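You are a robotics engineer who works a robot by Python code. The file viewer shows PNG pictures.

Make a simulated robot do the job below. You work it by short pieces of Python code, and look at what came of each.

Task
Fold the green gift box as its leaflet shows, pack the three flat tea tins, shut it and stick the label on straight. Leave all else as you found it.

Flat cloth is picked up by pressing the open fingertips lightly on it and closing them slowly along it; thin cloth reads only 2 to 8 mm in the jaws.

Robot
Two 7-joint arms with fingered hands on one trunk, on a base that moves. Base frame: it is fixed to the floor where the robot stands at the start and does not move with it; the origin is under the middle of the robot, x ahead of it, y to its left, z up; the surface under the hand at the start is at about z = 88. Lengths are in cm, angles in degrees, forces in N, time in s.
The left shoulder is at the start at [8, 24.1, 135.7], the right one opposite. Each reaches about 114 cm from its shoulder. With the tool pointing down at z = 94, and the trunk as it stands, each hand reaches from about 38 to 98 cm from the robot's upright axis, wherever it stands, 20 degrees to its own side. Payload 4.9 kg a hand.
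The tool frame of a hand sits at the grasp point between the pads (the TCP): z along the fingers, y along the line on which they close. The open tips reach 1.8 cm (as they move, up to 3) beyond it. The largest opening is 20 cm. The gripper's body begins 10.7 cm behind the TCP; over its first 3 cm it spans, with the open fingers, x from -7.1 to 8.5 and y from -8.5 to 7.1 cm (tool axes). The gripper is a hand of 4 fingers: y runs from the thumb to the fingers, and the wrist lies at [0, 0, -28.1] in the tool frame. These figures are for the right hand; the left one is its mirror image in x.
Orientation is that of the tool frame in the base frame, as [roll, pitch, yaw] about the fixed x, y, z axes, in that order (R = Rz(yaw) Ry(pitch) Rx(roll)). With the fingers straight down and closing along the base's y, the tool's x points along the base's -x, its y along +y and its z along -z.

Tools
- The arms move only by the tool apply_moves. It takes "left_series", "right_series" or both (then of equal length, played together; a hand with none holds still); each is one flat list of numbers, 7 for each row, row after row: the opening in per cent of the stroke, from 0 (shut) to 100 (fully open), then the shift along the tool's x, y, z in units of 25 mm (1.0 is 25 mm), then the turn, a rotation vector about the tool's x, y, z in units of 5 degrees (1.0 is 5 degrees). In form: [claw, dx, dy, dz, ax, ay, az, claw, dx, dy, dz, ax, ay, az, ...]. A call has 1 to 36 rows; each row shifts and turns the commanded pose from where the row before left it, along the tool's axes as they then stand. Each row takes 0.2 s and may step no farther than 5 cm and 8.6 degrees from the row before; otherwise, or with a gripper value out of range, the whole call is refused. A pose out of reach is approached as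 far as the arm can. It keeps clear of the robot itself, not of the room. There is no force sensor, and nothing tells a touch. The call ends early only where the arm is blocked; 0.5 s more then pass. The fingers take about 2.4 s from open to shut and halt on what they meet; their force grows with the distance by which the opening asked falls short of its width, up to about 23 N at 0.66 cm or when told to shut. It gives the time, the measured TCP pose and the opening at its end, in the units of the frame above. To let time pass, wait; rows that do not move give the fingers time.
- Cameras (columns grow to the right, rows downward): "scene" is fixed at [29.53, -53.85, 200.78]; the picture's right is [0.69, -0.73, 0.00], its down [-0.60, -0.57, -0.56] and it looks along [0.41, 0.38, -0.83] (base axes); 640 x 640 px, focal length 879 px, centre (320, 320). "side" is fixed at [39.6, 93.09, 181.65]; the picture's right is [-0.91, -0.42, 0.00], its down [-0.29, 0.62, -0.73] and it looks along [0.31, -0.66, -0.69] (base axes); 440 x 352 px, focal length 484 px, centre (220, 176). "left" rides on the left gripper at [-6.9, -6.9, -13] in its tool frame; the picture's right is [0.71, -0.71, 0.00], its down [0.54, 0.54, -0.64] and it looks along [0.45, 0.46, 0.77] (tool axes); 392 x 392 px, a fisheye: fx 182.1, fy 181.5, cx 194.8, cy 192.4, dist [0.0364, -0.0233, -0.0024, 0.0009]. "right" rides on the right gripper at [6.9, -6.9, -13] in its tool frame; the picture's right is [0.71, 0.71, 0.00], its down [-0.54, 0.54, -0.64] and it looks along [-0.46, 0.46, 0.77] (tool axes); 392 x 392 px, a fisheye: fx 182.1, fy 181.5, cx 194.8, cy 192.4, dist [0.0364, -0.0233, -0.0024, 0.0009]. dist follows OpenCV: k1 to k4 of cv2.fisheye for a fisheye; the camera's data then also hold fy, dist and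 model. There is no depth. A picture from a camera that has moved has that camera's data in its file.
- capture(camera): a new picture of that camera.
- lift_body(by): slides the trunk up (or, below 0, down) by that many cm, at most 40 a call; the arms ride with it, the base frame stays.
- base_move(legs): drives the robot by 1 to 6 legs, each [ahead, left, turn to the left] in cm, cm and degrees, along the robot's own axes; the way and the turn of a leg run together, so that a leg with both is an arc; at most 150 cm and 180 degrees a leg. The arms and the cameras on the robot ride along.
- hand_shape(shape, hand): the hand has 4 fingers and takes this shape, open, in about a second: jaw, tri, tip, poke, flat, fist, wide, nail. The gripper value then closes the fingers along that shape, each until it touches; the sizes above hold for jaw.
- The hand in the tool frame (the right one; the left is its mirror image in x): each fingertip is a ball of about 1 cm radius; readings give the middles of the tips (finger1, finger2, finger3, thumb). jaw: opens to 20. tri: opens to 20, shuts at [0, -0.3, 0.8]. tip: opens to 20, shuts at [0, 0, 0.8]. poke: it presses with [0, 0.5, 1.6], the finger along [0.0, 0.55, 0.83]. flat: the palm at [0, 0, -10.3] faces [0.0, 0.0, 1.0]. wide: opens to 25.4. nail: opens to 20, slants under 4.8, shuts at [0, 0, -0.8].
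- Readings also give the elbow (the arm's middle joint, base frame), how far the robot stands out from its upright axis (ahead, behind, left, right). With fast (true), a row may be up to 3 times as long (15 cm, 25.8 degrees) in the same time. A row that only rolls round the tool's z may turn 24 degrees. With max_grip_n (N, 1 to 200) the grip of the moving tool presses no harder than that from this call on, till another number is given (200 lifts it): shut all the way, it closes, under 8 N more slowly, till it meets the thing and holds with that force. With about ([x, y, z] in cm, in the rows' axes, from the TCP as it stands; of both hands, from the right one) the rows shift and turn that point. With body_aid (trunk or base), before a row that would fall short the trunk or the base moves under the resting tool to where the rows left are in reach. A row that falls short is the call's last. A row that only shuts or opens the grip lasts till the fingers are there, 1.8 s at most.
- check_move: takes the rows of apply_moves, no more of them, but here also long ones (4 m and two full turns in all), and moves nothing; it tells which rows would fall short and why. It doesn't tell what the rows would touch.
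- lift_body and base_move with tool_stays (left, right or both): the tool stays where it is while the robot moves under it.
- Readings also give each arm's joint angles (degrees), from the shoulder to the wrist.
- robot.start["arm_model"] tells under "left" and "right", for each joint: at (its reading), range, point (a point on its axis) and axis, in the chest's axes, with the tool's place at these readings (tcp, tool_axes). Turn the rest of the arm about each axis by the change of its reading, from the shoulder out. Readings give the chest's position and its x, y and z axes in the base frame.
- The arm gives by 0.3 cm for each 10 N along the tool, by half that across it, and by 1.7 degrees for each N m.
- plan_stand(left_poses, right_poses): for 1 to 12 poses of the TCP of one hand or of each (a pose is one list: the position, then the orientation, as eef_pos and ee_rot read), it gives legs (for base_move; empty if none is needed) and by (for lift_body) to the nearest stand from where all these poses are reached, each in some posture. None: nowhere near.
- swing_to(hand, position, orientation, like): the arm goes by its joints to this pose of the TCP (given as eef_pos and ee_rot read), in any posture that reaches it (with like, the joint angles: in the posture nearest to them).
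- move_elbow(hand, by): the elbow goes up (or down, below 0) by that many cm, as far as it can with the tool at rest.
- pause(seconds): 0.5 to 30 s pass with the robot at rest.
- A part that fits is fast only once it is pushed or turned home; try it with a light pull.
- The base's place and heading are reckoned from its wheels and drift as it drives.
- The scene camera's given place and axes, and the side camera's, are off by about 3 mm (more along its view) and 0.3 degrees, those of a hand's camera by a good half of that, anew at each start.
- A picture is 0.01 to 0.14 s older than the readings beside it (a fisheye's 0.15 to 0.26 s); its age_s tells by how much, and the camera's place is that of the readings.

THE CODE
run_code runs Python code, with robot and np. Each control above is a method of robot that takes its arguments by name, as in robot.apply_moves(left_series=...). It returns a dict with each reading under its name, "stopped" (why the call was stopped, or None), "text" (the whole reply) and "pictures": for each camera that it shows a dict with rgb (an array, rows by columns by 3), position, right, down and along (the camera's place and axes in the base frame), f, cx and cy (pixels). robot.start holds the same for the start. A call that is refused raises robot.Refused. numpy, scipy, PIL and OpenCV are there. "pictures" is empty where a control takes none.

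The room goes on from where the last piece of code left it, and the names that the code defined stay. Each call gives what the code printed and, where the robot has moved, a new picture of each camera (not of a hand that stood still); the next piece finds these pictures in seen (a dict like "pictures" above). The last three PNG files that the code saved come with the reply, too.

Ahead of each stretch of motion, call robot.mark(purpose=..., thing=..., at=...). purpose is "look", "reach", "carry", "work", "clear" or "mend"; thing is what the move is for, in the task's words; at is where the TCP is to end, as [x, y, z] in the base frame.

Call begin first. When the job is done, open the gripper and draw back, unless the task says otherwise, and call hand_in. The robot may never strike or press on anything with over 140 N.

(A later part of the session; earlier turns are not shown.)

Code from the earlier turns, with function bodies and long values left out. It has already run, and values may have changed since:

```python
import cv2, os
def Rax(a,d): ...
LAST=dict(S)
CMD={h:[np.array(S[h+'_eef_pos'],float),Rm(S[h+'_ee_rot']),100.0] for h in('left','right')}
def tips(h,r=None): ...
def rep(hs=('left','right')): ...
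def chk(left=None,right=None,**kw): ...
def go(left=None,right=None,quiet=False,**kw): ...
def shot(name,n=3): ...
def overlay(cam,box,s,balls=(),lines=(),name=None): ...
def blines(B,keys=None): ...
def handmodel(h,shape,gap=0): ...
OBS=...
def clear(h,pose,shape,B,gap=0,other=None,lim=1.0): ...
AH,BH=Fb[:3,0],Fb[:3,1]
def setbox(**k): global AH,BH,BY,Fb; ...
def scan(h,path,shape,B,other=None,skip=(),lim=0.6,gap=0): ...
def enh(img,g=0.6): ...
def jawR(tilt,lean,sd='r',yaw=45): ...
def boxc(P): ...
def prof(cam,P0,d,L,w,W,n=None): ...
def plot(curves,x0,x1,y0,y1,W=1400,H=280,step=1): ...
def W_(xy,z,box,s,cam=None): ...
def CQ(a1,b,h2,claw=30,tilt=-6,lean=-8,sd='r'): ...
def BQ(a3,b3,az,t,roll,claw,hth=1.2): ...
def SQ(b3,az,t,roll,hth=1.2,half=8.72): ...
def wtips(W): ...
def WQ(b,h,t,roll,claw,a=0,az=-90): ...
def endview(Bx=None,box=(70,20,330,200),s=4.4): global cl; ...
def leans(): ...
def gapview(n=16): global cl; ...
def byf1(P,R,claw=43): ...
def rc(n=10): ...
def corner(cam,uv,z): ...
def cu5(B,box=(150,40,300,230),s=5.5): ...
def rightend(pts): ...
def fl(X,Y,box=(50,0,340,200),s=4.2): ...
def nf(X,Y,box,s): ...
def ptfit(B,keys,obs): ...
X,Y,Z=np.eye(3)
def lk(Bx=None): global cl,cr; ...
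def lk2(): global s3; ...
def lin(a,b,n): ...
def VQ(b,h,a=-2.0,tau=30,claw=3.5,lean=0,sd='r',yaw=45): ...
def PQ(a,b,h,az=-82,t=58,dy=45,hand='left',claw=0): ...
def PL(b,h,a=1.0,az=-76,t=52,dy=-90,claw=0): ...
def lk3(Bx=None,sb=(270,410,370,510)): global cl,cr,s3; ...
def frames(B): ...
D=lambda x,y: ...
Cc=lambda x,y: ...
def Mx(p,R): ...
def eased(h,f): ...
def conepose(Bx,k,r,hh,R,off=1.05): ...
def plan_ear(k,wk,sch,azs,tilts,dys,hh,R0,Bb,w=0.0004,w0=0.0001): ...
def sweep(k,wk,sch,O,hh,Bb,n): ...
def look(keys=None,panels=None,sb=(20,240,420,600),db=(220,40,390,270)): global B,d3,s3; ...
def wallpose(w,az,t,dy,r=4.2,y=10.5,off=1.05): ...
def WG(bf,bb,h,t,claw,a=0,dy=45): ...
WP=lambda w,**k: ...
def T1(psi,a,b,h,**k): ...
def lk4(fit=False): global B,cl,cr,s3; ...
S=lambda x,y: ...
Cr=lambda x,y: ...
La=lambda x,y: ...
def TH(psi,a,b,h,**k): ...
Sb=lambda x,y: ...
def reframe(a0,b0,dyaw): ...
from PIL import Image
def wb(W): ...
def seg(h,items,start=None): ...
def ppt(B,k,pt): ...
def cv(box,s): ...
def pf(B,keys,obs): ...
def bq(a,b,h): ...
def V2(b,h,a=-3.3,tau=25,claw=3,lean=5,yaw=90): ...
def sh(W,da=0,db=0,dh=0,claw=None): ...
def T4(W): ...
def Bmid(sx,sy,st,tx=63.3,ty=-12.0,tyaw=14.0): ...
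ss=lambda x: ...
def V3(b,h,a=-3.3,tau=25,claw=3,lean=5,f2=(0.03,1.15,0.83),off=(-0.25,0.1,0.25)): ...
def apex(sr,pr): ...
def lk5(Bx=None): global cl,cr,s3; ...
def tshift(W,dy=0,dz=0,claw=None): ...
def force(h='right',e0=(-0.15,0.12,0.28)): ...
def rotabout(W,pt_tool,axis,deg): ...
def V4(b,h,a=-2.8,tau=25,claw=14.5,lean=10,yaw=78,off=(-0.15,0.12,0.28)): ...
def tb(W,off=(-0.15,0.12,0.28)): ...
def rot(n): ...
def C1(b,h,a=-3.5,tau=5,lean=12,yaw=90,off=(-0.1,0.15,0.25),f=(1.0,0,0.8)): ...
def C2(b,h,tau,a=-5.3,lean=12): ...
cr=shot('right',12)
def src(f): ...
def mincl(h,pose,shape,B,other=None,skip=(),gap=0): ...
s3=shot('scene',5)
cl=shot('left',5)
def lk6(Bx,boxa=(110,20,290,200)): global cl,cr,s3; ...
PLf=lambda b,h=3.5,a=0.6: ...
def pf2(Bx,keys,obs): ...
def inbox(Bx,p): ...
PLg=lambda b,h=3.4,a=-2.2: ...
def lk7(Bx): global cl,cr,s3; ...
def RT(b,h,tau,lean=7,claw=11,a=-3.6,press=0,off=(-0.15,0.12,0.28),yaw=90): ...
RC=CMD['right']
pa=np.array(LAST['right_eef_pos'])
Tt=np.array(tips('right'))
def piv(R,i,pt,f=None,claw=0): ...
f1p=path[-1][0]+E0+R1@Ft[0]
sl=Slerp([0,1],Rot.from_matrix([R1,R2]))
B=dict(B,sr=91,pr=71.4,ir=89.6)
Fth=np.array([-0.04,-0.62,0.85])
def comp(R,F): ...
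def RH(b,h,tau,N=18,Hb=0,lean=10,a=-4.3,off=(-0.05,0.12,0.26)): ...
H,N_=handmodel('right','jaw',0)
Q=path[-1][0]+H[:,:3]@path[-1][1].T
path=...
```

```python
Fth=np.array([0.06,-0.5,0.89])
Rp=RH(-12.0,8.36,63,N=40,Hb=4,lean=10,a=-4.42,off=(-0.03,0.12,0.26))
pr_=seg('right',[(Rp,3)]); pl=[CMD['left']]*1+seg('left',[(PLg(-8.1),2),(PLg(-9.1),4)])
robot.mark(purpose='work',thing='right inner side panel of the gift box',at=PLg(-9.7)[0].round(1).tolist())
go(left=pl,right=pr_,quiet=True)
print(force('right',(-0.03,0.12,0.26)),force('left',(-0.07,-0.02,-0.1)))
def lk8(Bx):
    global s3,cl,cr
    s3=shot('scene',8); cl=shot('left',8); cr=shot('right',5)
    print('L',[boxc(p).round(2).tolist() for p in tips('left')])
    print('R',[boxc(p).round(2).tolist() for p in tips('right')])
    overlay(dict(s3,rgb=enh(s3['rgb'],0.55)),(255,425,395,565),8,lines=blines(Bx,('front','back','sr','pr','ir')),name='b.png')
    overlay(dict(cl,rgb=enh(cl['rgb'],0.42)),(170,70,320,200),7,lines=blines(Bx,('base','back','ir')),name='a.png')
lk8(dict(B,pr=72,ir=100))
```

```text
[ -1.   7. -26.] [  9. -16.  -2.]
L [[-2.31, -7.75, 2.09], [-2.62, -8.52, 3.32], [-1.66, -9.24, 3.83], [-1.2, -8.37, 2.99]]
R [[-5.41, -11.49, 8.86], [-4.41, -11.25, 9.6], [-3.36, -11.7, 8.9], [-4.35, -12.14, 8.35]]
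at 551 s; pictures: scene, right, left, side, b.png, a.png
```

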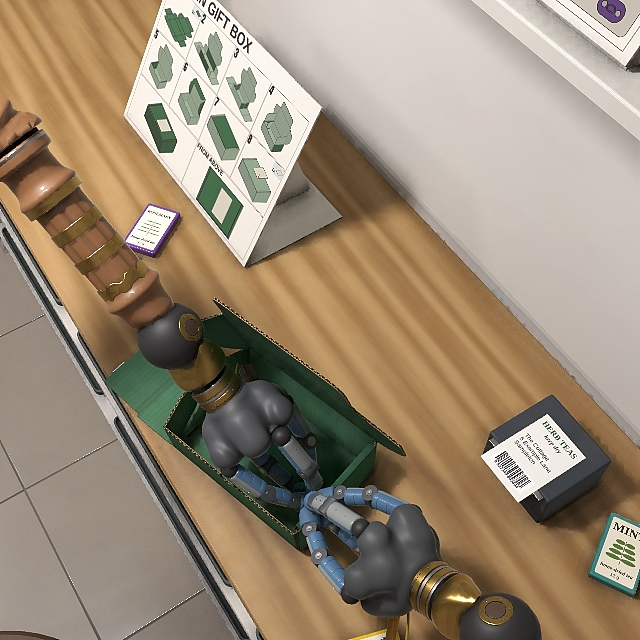

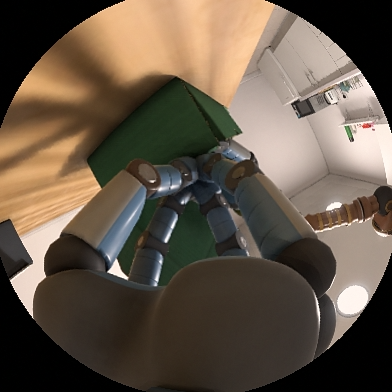

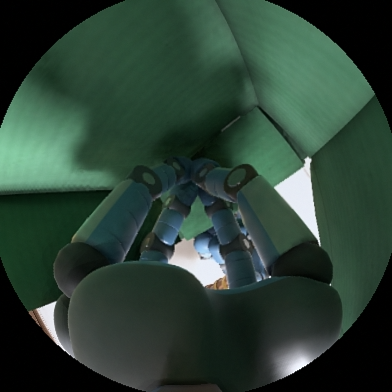

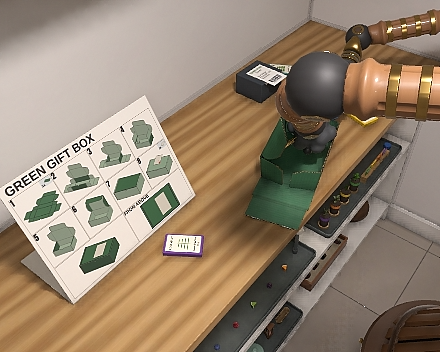

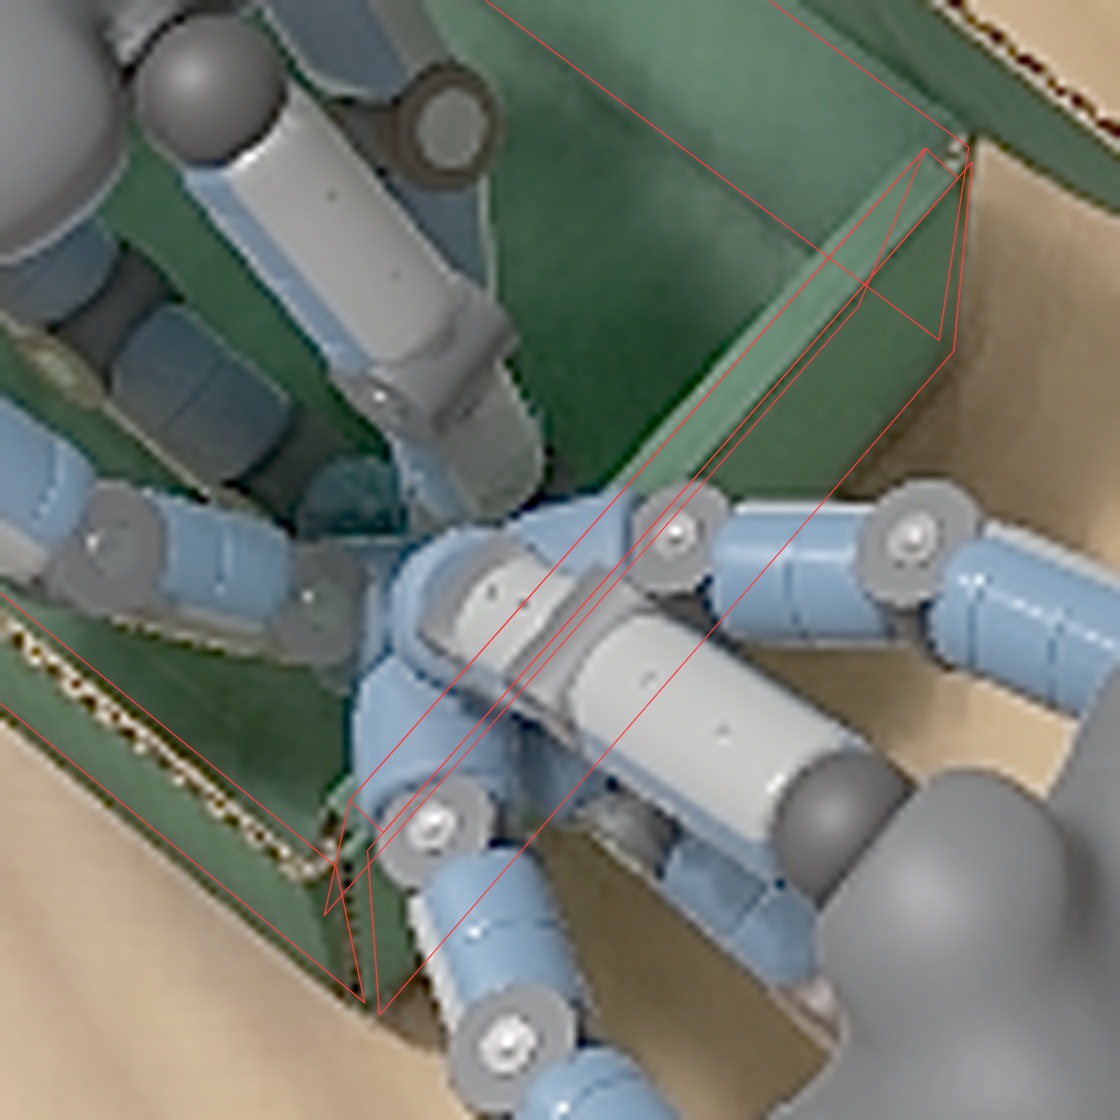

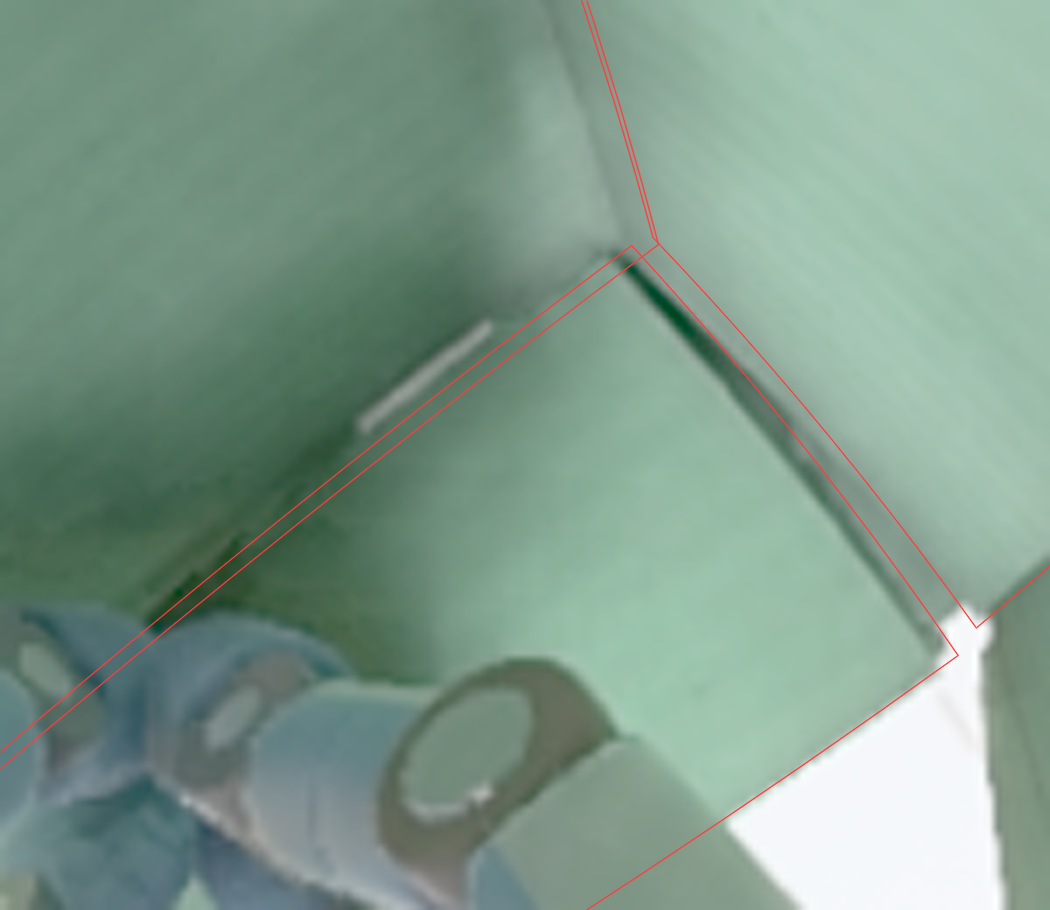

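```python
go(left=seg('left',[(PLg(-9.7),3)]),quiet=True)
print(force('right',(-0.03,0.12,0.26)),force('left',(-0.07,-0.02,-0.1)))
lk8(dict(B,pr=75,ir=105))
```

```text
[ -5.  14. -20.] [ -1. -28.   6.]
L [[-2.15, -8.14, 1.99], [-2.46, -8.91, 3.22], [-1.51, -9.63, 3.73], [-1.05, -8.76, 2.89]]
R [[-5.36, -11.64, 8.79], [-4.36, -11.4, 9.54], [-3.31, -11.85, 8.84], [-4.3, -12.29, 8.29]]
at 560 s; pictures: scene, left, side, b.png, a.png
```

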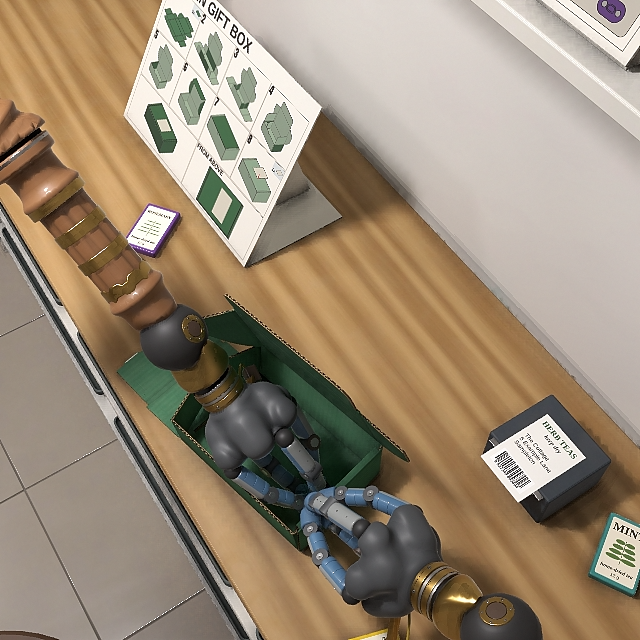

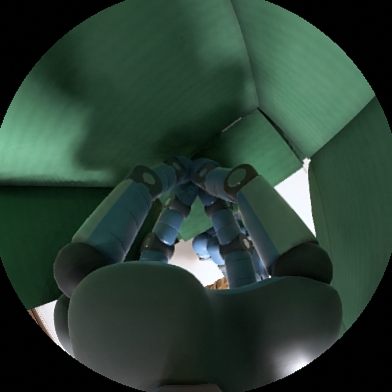

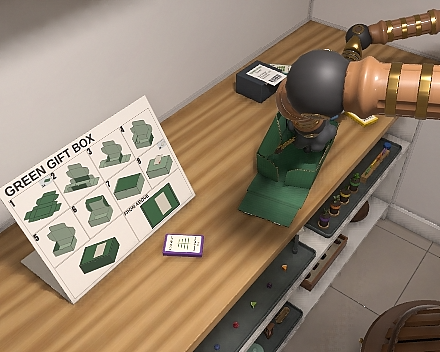

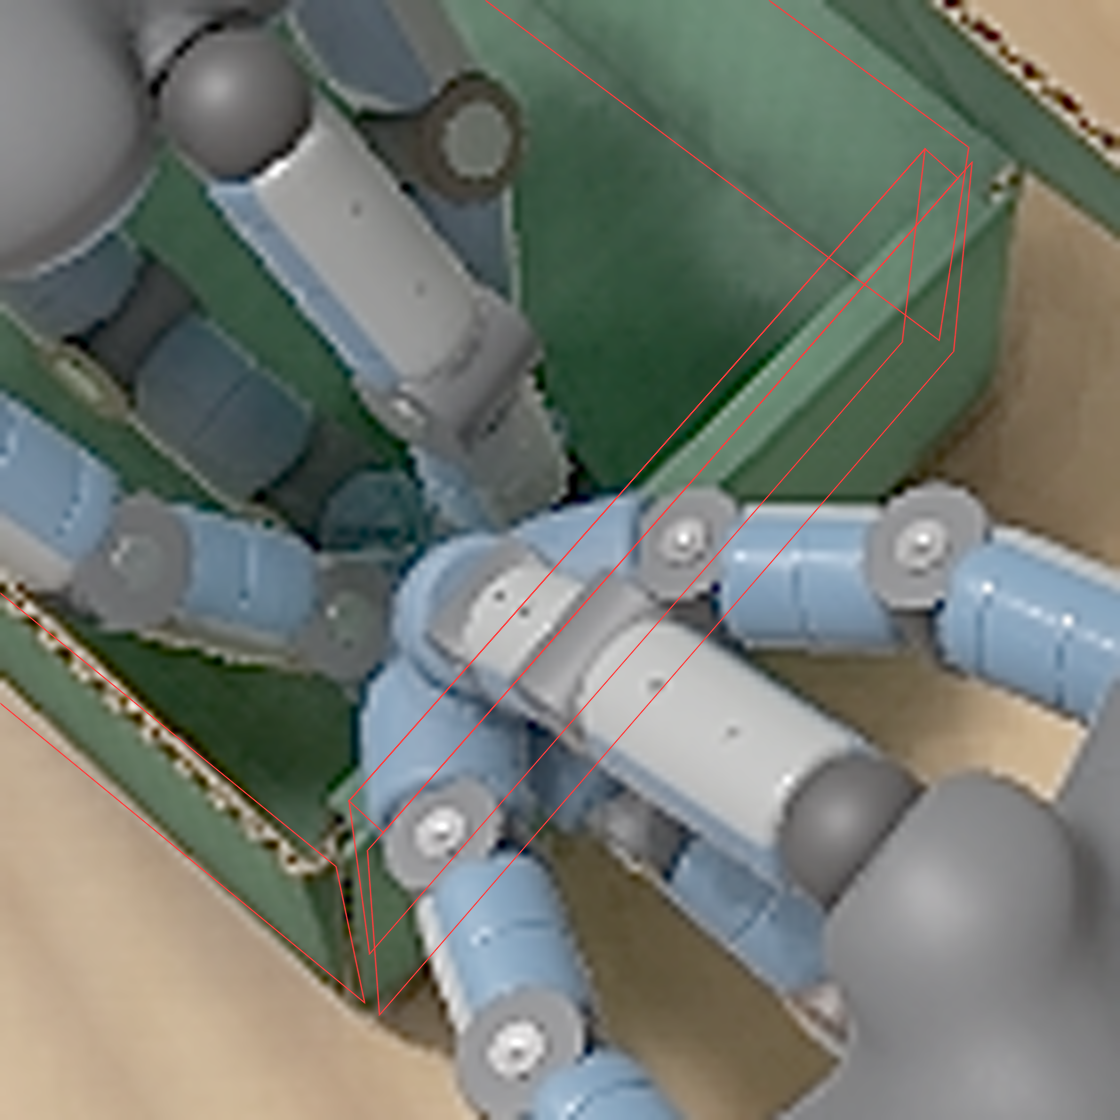

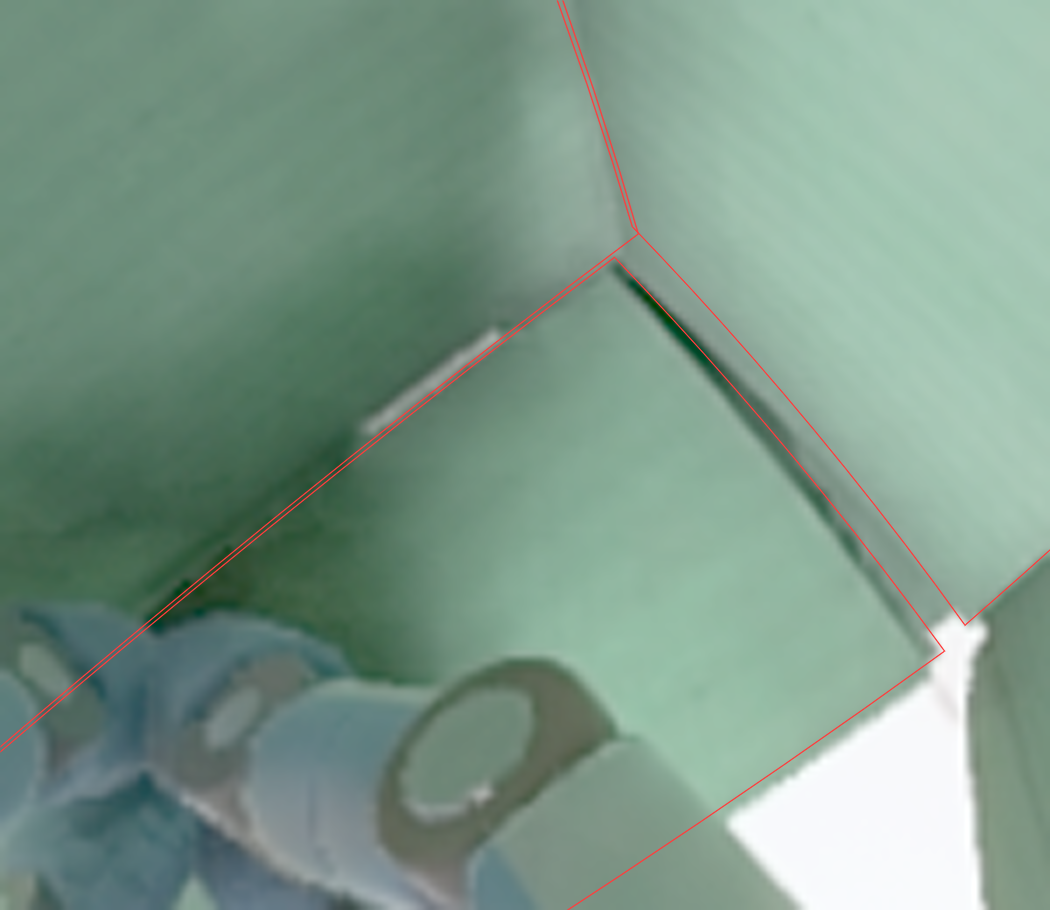

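```python
cs=cv((255,425,395,565),8); ca=cv((170,70,320,200),7)
overlay(dict(s3,rgb=enh(s3['rgb'],0.6)),(80,280,420,560),3,lines=blines(dict(B,x=64.5,y=-13.75,yaw=-0.2),('lid','front','back','sl','il','sr')),name='c.png')
obs=[(s3,'front',(7.35,11.55),'R',cs(305,868)),(s3,'sr',(0,7.68),'F',cs(362,1005)),(s3,'sr',(0,7.68),'B',cs(990,378)),(s3,'sr',(7.28,7.68),'B',cs(1016,203)),(s3,'back',(7.33,11.55),'R',cs(1015,170)),
 (s3,'il',(7.08,7.1),'F',np.array([117.5,374.])),(s3,'front',(7.35,11.55),'L',np.array([171.5,422.]))]
Bq=pf2(B,['x','y','yaw','front','back','sr'],obs)
ca_obs=[(cl,'ir',(7.08,7.1),'B',ca(610,262)),(cl,'ir',(0,7.3),'B',ca(935,662))]
Bq2=pf2(dict(Bq,pr=72,ir=100),['pr','ir'],ca_obs)
print('L',[inbox(Bq,p).round(2).tolist() for p in tips('left')]); print('R',[inbox(Bq,p).round(2).tolist() for p in tips('right')])
WL=[np.array(LAST['left_eef_pos']),CMD['left'][1],0]; WR=[np.array(LAST['right_eef_pos']),CMD['right'][1],0]
print(clear('left',WL,'jaw',Bq2,other=('right',WR,'jaw',0),lim=0.8)); rep(['left','right']); print(list(OBS))
```

```text
{'x': 64.63, 'y': -13.68, 'yaw': -0.34, 'front': 83.26, 'back': 87.16, 'sr': 89.53} [[0.7, 0.9], [1.0, 0.6], [-0.1, 0.5], [0.3, -0.3], [0.0, 0.0], [-1.5, -1.7], [-1.2, -2.7]]
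{'pr': 76.65, 'ir': 98.14} [[1.2, -0.0], [-0.3, -0.4]]
L [[-2.36, -7.95, 1.99], [-2.62, -8.73, 3.22], [-1.62, -9.4, 3.73], [-1.22, -8.49, 2.89]]
R [[-5.34, -11.65, 8.79], [-4.35, -11.34, 9.54], [-3.28, -11.73, 8.84], [-4.24, -12.23, 8.29]]
f2/front:0.3 body/front:0.3 f3_tip/ir:0.5 f3/OTHER:0.4
t 554.3 stopped None
left wide p [ 62.54 -21.59  91.59] err [-0.1   0.57 -0.03] rerr [0.6  0.08 0.03] gap 0.0 q [8.6, 86.1, -133.5, 89.2, 14.9, -1.1, -18.6] elb [52.34, 27.82, 139.96]
   tips tool [[-1.09, 0.32, 1.03], [0.31, 0.68, 0.71], [1.23, -0.22, 0.92], [0.04, -0.74, 0.9]]
   tips base [[62.22, -21.61, 90.09], [61.96, -22.4, 91.32], [62.95, -23.07, 91.83], [63.36, -22.16, 90.99]]
right jaw p [ 60.21 -26.31  97.01] err [ 0.05 -0.37  0.71] rerr [ 0.39  0.02 -0.2 ] gap 0.0 q [76.6, 61.0, -106.9, 87.0, 128.9, -64.2, -107.6] elb [20.63, -60.77, 123.49]
   tips tool [[0.94, 0.52, 0.93], [-0.18, 1.13, 0.9], [-1.09, 0.15, 0.89], [-0.02, -0.38, 0.66]]
   tips base [[59.22, -25.3, 96.89], [60.21, -25.0, 97.64], [61.28, -25.39, 96.94], [60.32, -25.88, 96.39]]
['table', 'dispenser', 'leaflet', 'wall', 'thyme', 'rosemary']
at 560 s; pictures: c.png
```

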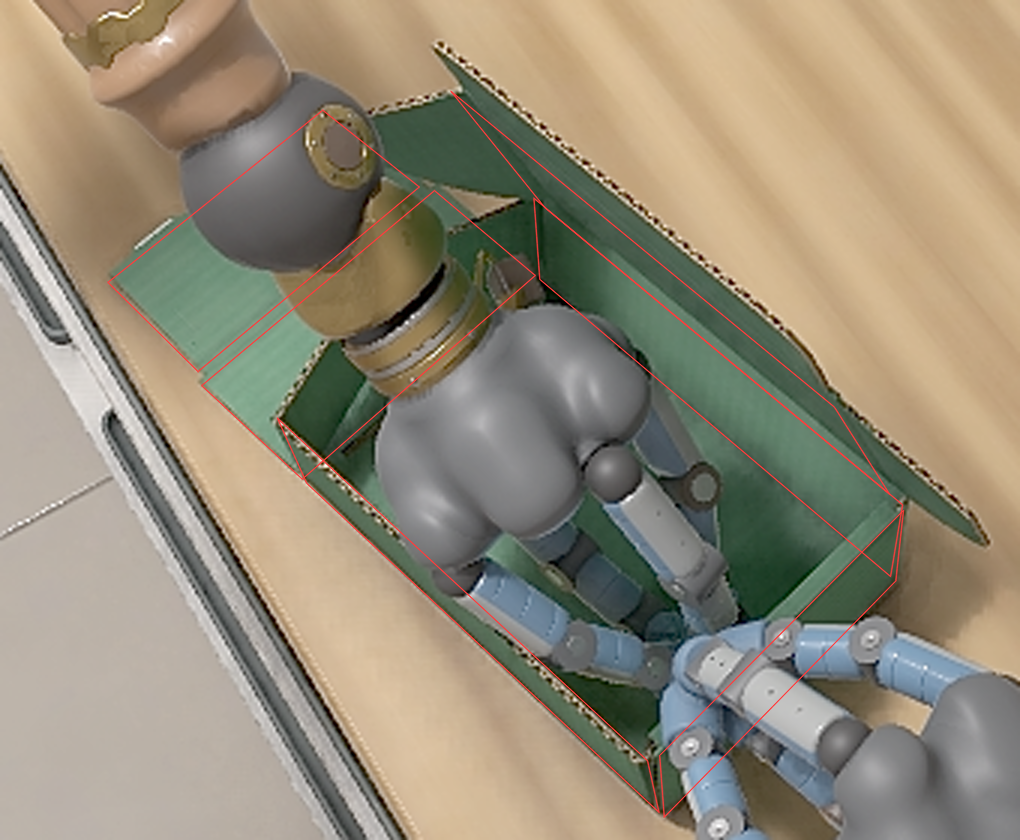

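```python
B=Bq2; setbox(x=B['x'],y=B['y'],yaw=B['yaw'])
RC=CMD['right']; thp=np.array(tips('right')[3])
Rr=Rax(AH,10)@RC[1]; pa=np.array(LAST['right_eef_pos']); ft=(thp-pa)@RC[1]; E0=pa-RC[0]
Rp=[thp-0.17*BH-0.09*Z-Rr@ft-E0-0.12*Z+0.05*BH,Rr,0]
print(clear('right',[Rp[0]+E0,Rr,0],'jaw',B,lim=2.0))
LC=CMD['left']; Lp=sh(LC,db=-0.5,dh=-0.25)
robot.mark(purpose='work',thing='right inner side panel of the gift box',at=Lp[0].round(1).tolist())
go(left=[LC]*2+seg('left',[(Lp,3)]),right=seg('right',[(Rp,3)]),quiet=True)
print(force('right',(-0.03,0.12,0.26)),force('left',(-0.07,-0.02,-0.1)))
lk8(B)
```

```text
f1_tip/efr:0.0 f2_tip/efr:0.9 f3_tip/efr:0.3 th_tip/efr:-0.3 f1/sr:1.6 f1_tip/sr:-0.2 f2_tip/sr:0.9 f3/sr:1.9 f3_tip/sr:0.1 th/sr:1.6 th_tip/sr:-0.7 f1/pr:1.6 f1_tip/pr:-0.2 f2_tip/pr:0.8 f3/pr:1.9 f3_tip/pr:0.1 th/pr:1.6 th_tip/pr:-0.7 f1_tip/ir:0.0 f2_tip/ir:0.8 f3_tip/ir:0.3 th_tip/ir:0.0 cam/thyme:1.1
[ -7.  15. -25.] [ -6. -33.  -9.]
L [[-2.29, -8.22, 2.11], [-2.56, -9.11, 3.2], [-1.55, -9.67, 3.86], [-1.14, -8.77, 3.01]]
R [[-5.32, -11.92, 8.7], [-4.42, -11.68, 9.57], [-3.26, -12.0, 8.73], [-4.26, -12.38, 8.2]]
at 561 s; pictures: scene, right, left, side, b.png, a.png
```

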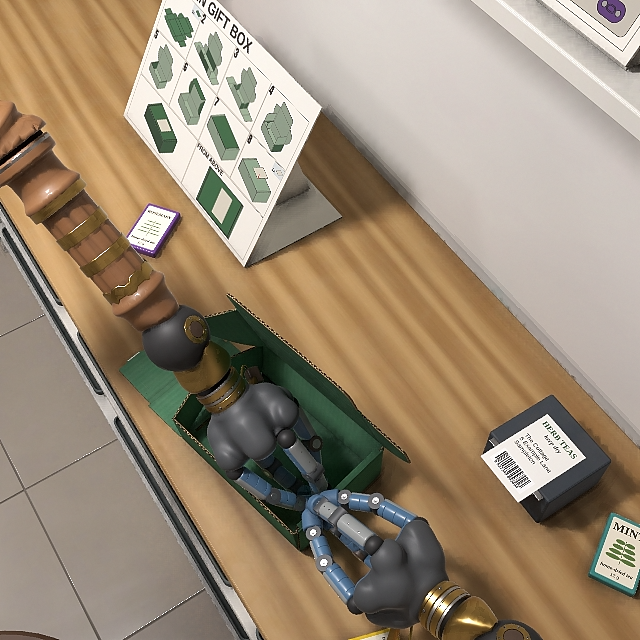

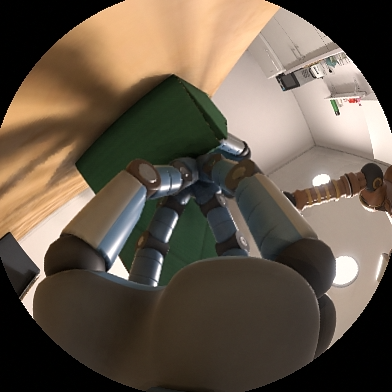

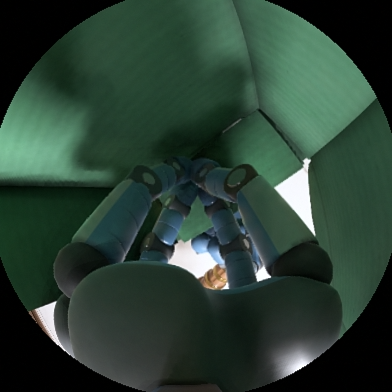

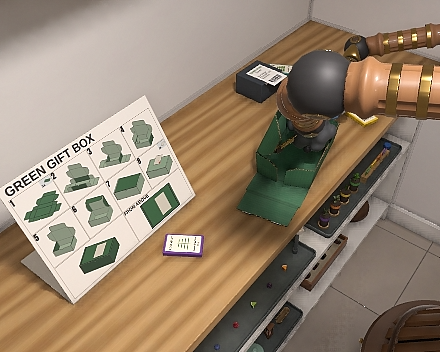

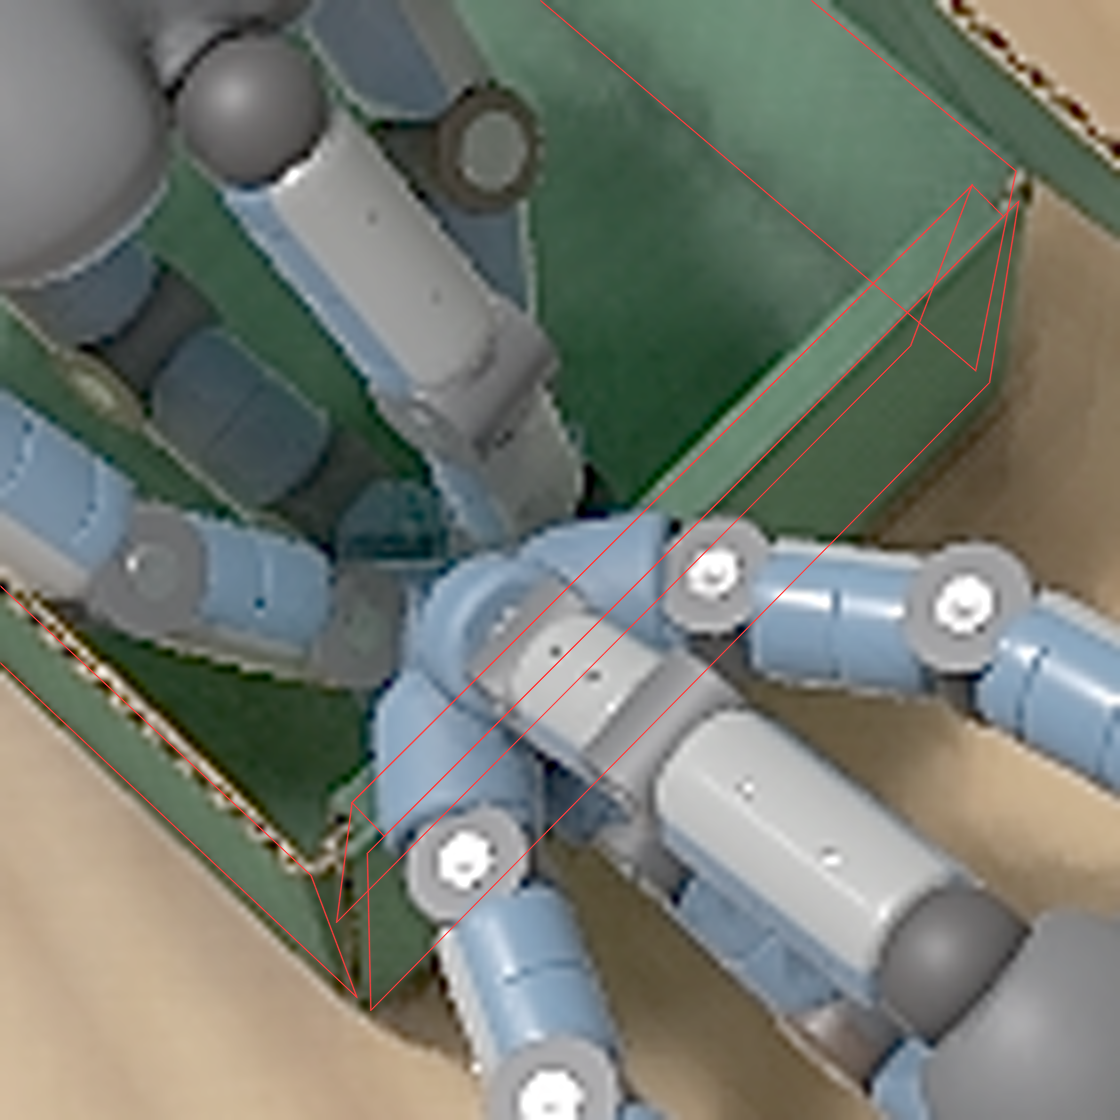

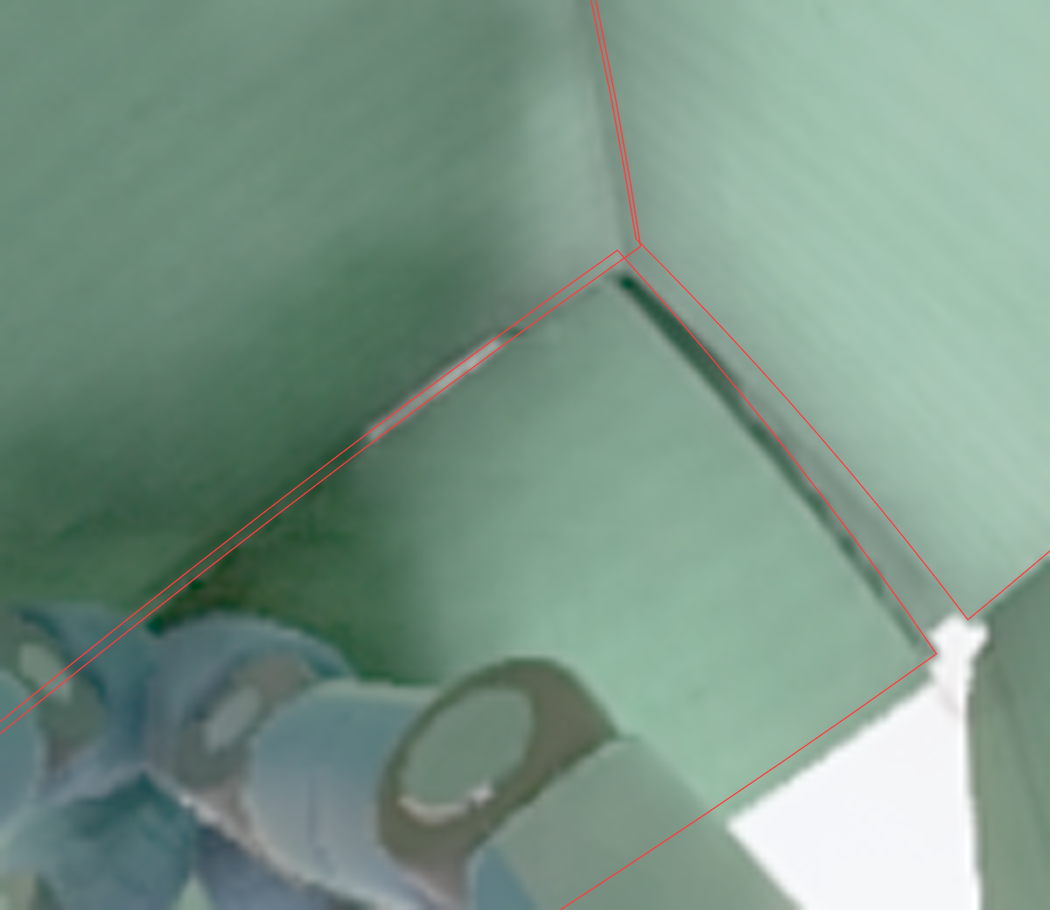

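```python
cl=shot('left',16)
im=cl['rgb'][95:150,205:275].astype(float); im=(im/im.max((0,1)))**0.6*255
im=cv2.resize(im.astype(np.uint8),None,fx=16,fy=16,interpolation=cv2.INTER_CUBIC); Image.fromarray(im).save('a.png')
sl_=[[bq(a,b,0.1) for a,b in ((2.7,-10.92),(5.7,-10.92),(5.7,-11.47),(2.7,-11.47),(2.7,-10.92))]]
overlay(dict(cl,rgb=enh(cl['rgb'],0.42)),(205,95,275,150),16,lines=sl_,name='b.png')
ca=cv((170,70,320,200),7)
Bq2=pf2(dict(B,sr=89.5),['pr','ir'],[(cl,'ir',(7.08,7.1),'B',ca(614,276)),(cl,'ir',(0,7.3),'B',ca(933,665))])
```

```text
{'pr': 71.41, 'ir': 109.96} [[1.2, -0.2], [0.7, -1.1]]
at 561 s; pictures: a.png, b.png
```

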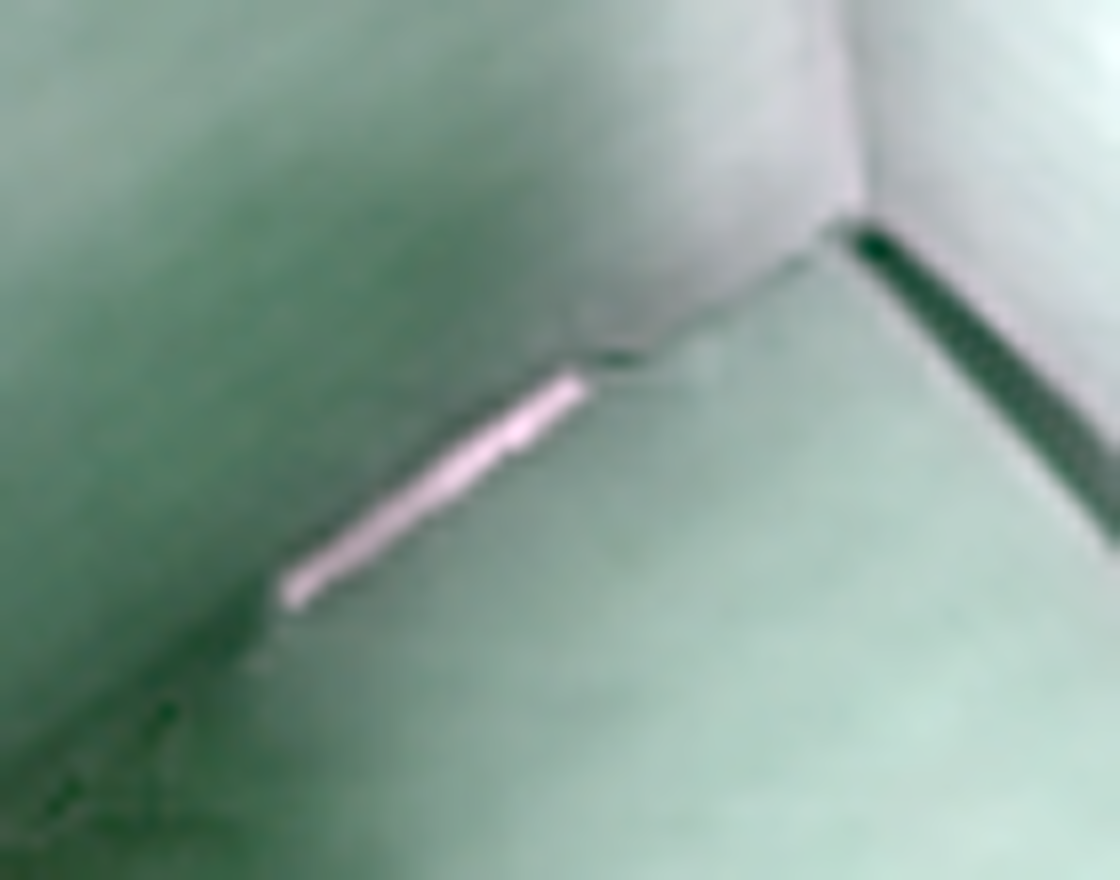

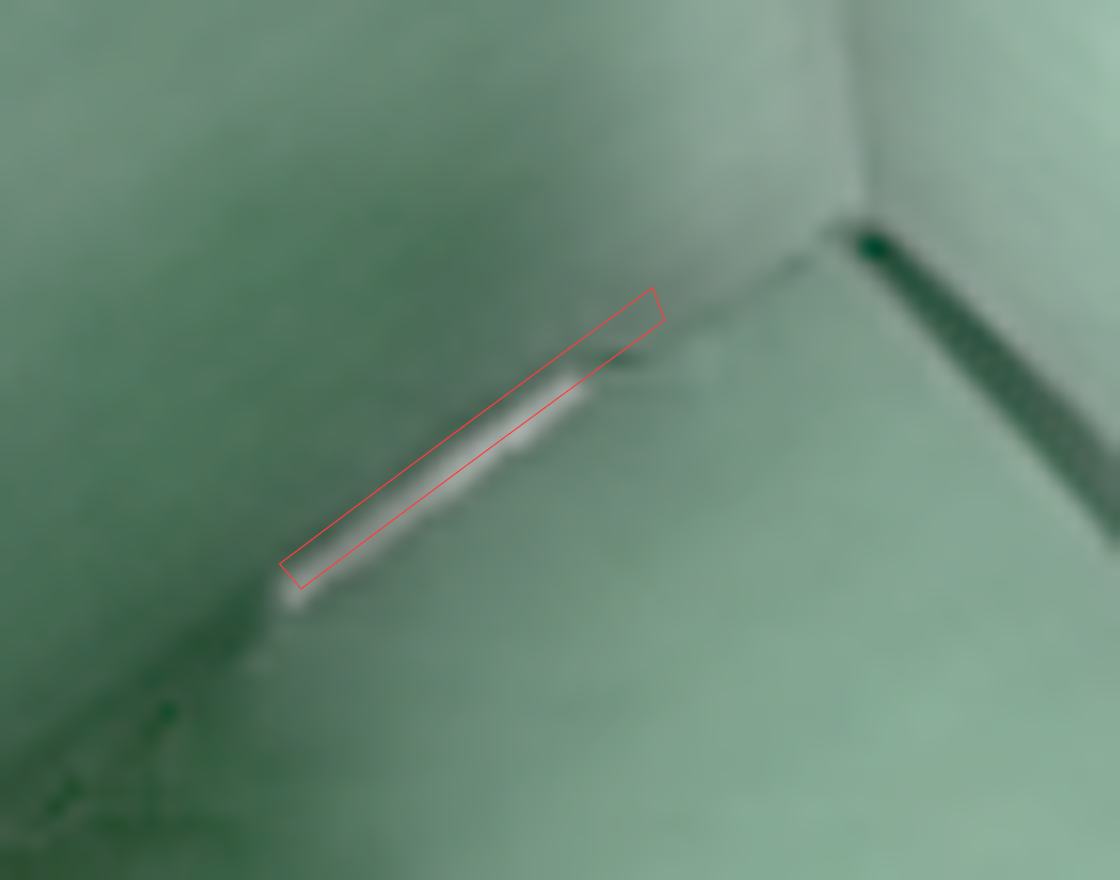

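```python
LC=CMD['left']; Lp=sh(LC,db=-0.4,dh=-0.1); RC=CMD['right']
go(left=seg('left',[(Lp,3)]),right=seg('right',[(sh(RC,db=0.1,dh=-0.05),3)]),quiet=True)
print(force('right',(-0.03,0.12,0.26)),force('left',(-0.07,-0.02,-0.1)))
lk8(B)
def tabzoom(box=(205,95,275,150)):
    im=cl['rgb'][box[1]:box[3],box[0]:box[2]].astype(float); im=(im/im.max((0,1)))**0.6*255
    im=cv2.resize(im.astype(np.uint8),None,fx=16,fy=16,interpolation=cv2.INTER_CUBIC); Image.fromarray(im).save('c.png')
tabzoom()
```

```text
[ -7.  19. -26.] [ -9. -38.  -5.]
L [[-2.25, -8.55, 1.95], [-2.52, -9.44, 3.04], [-1.5, -10.0, 3.7], [-1.1, -9.1, 2.85]]
R [[-5.32, -11.92, 8.67], [-4.42, -11.68, 9.54], [-3.2, -11.96, 8.79], [-4.26, -12.38, 8.17]]
at 562 s; pictures: scene, side, b.png, a.png, c.png
```

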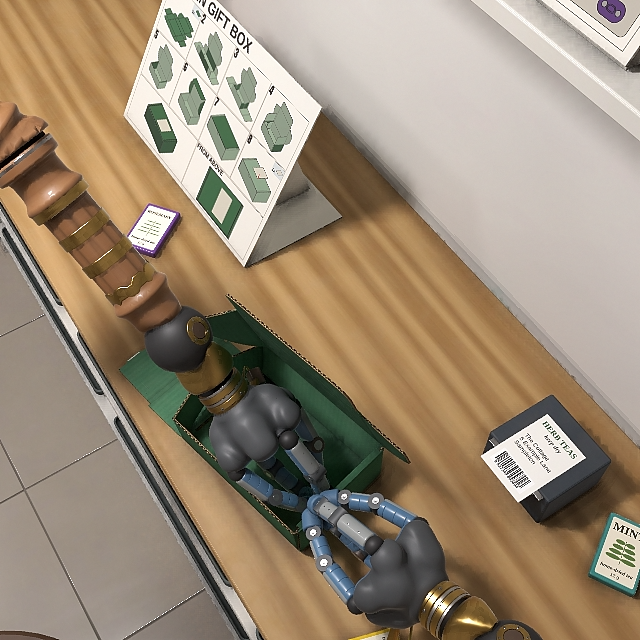

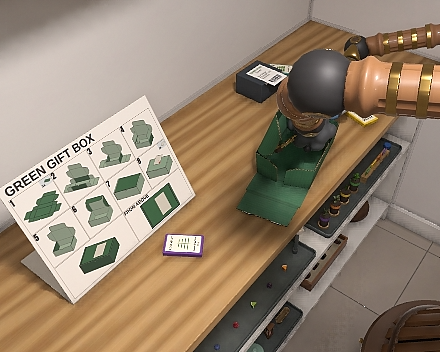

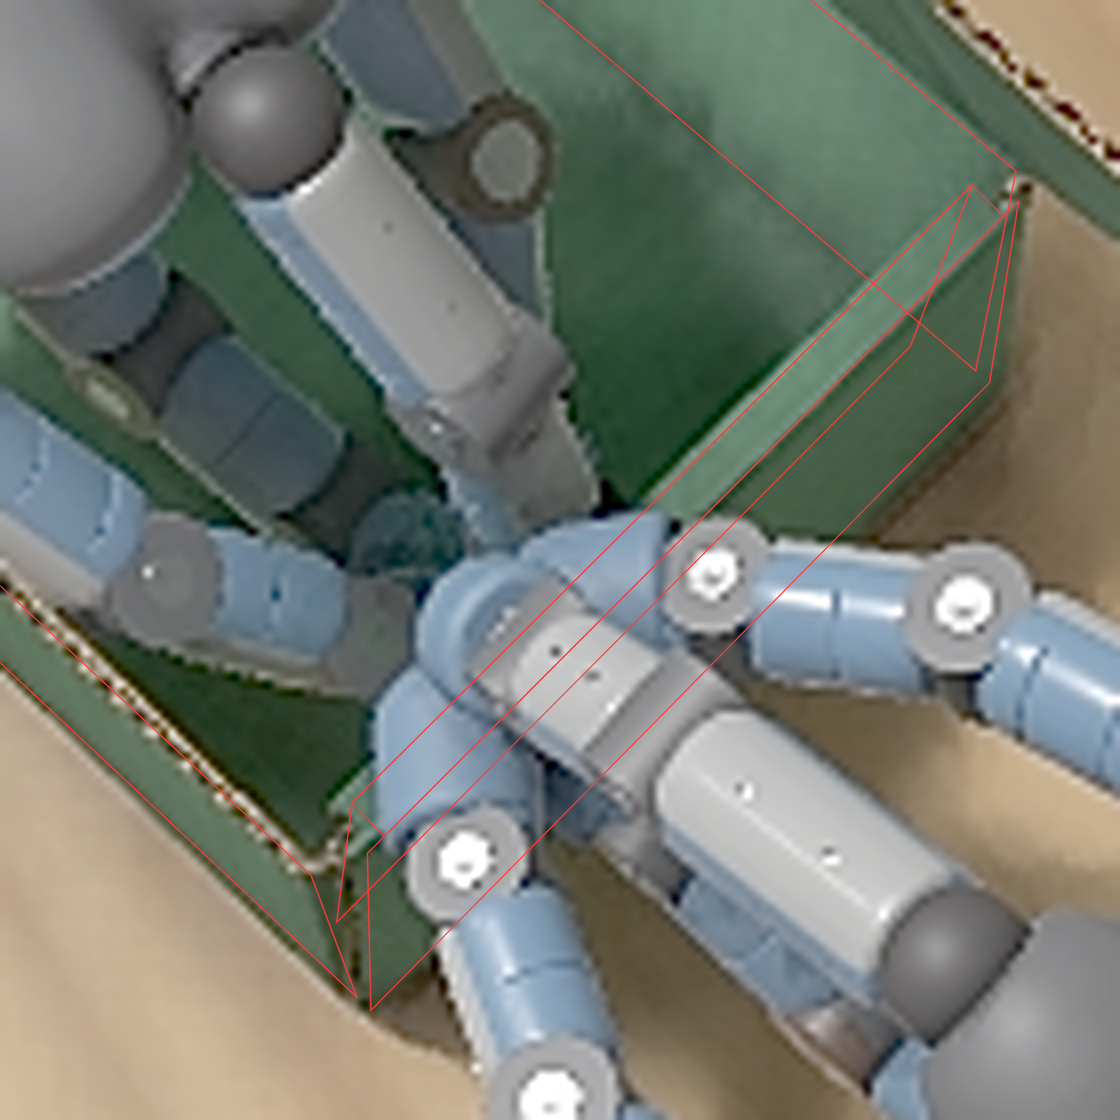

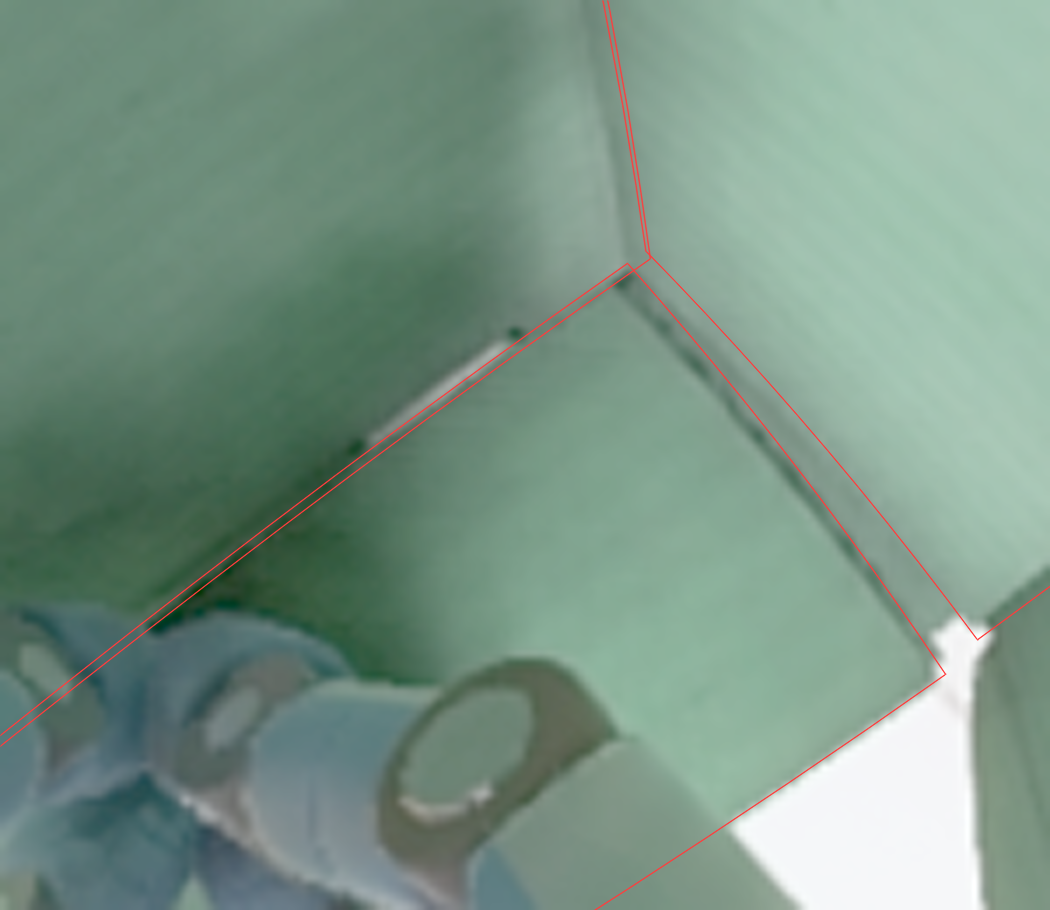

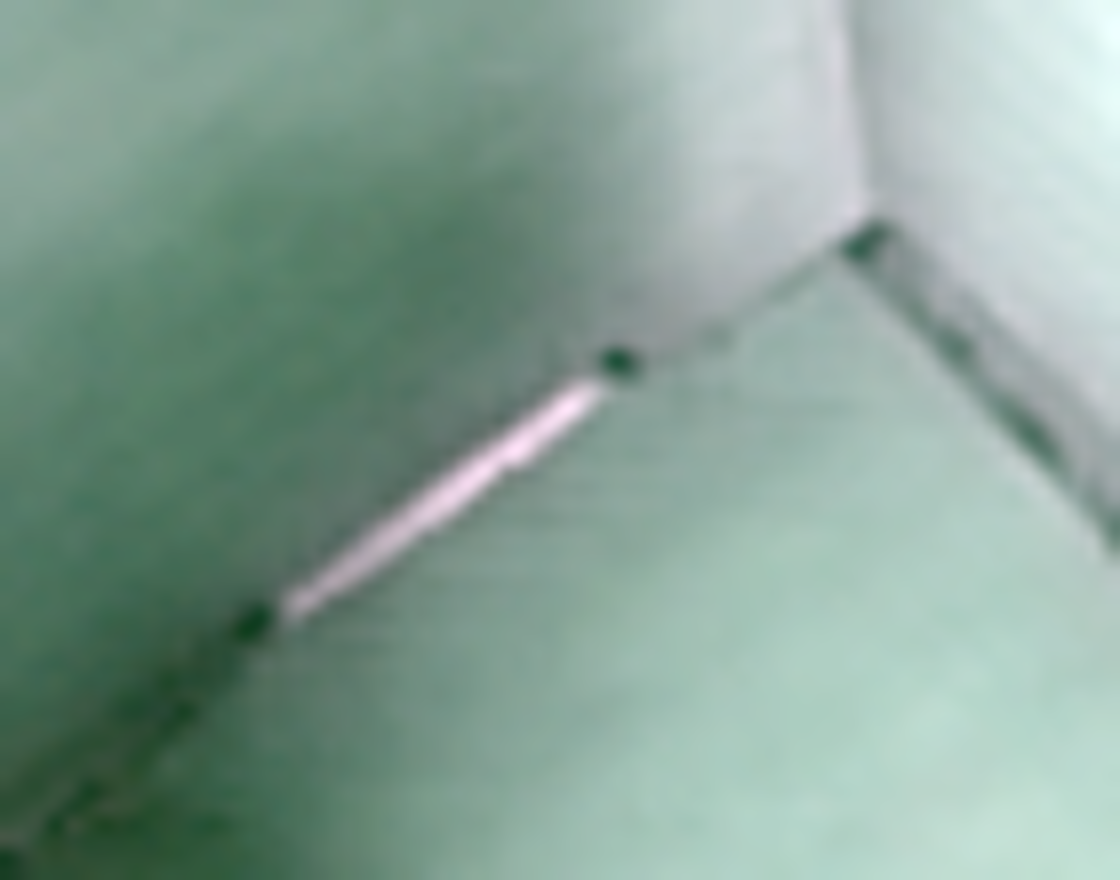

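```python
LC=CMD['left']; Lp=sh(LC,db=0.5)
Fth=np.array([0.0,-0.5,0.85])
o_=(-0.03,0.12,0.26)
R1_=RH(-12.3,8.55,68,N=0,a=-4.26,off=o_); R2_=RH(-11.35,8.75,40,N=0,a=-4.0,off=o_); R3_=RH(-11.35,8.45,36,N=50,a=-4.0,off=o_)
pr_=[CMD['right']]+seg('right',[(R1_,2),(R2_,4),(R3_,4)])
robot.mark(purpose='work',thing='spine of the right side wall (press the tabs home)',at=R3_[0].round(1).tolist())
chk(right=pr_)
go(left=seg('left',[(Lp,2)]),right=pr_,quiet=True)
print(force('right',o_),force('left',(-0.07,-0.02,-0.1)))
lk8(B); tabzoom()
```

```text
every row is in reach
right fingertips at the last pose, as now bent (base frame): [[59.5, -23.7, 95.6], [60.6, -23.2, 96.2], [61.6, -23.9, 95.9], [60.5, -24.6, 95.6]]
[-10.   0. -43.] [-12. -25.  10.]
L [[-2.17, -8.47, 1.53], [-2.38, -9.35, 2.67], [-1.36, -9.83, 3.28], [-1.02, -9.0, 2.44]]
R [[-4.83, -10.4, 8.53], [-3.89, -9.84, 9.24], [-2.8, -10.68, 8.81], [-3.9, -11.23, 8.5]]
at 569 s; pictures: scene, right, left, side, b.png, a.png, c.png
```

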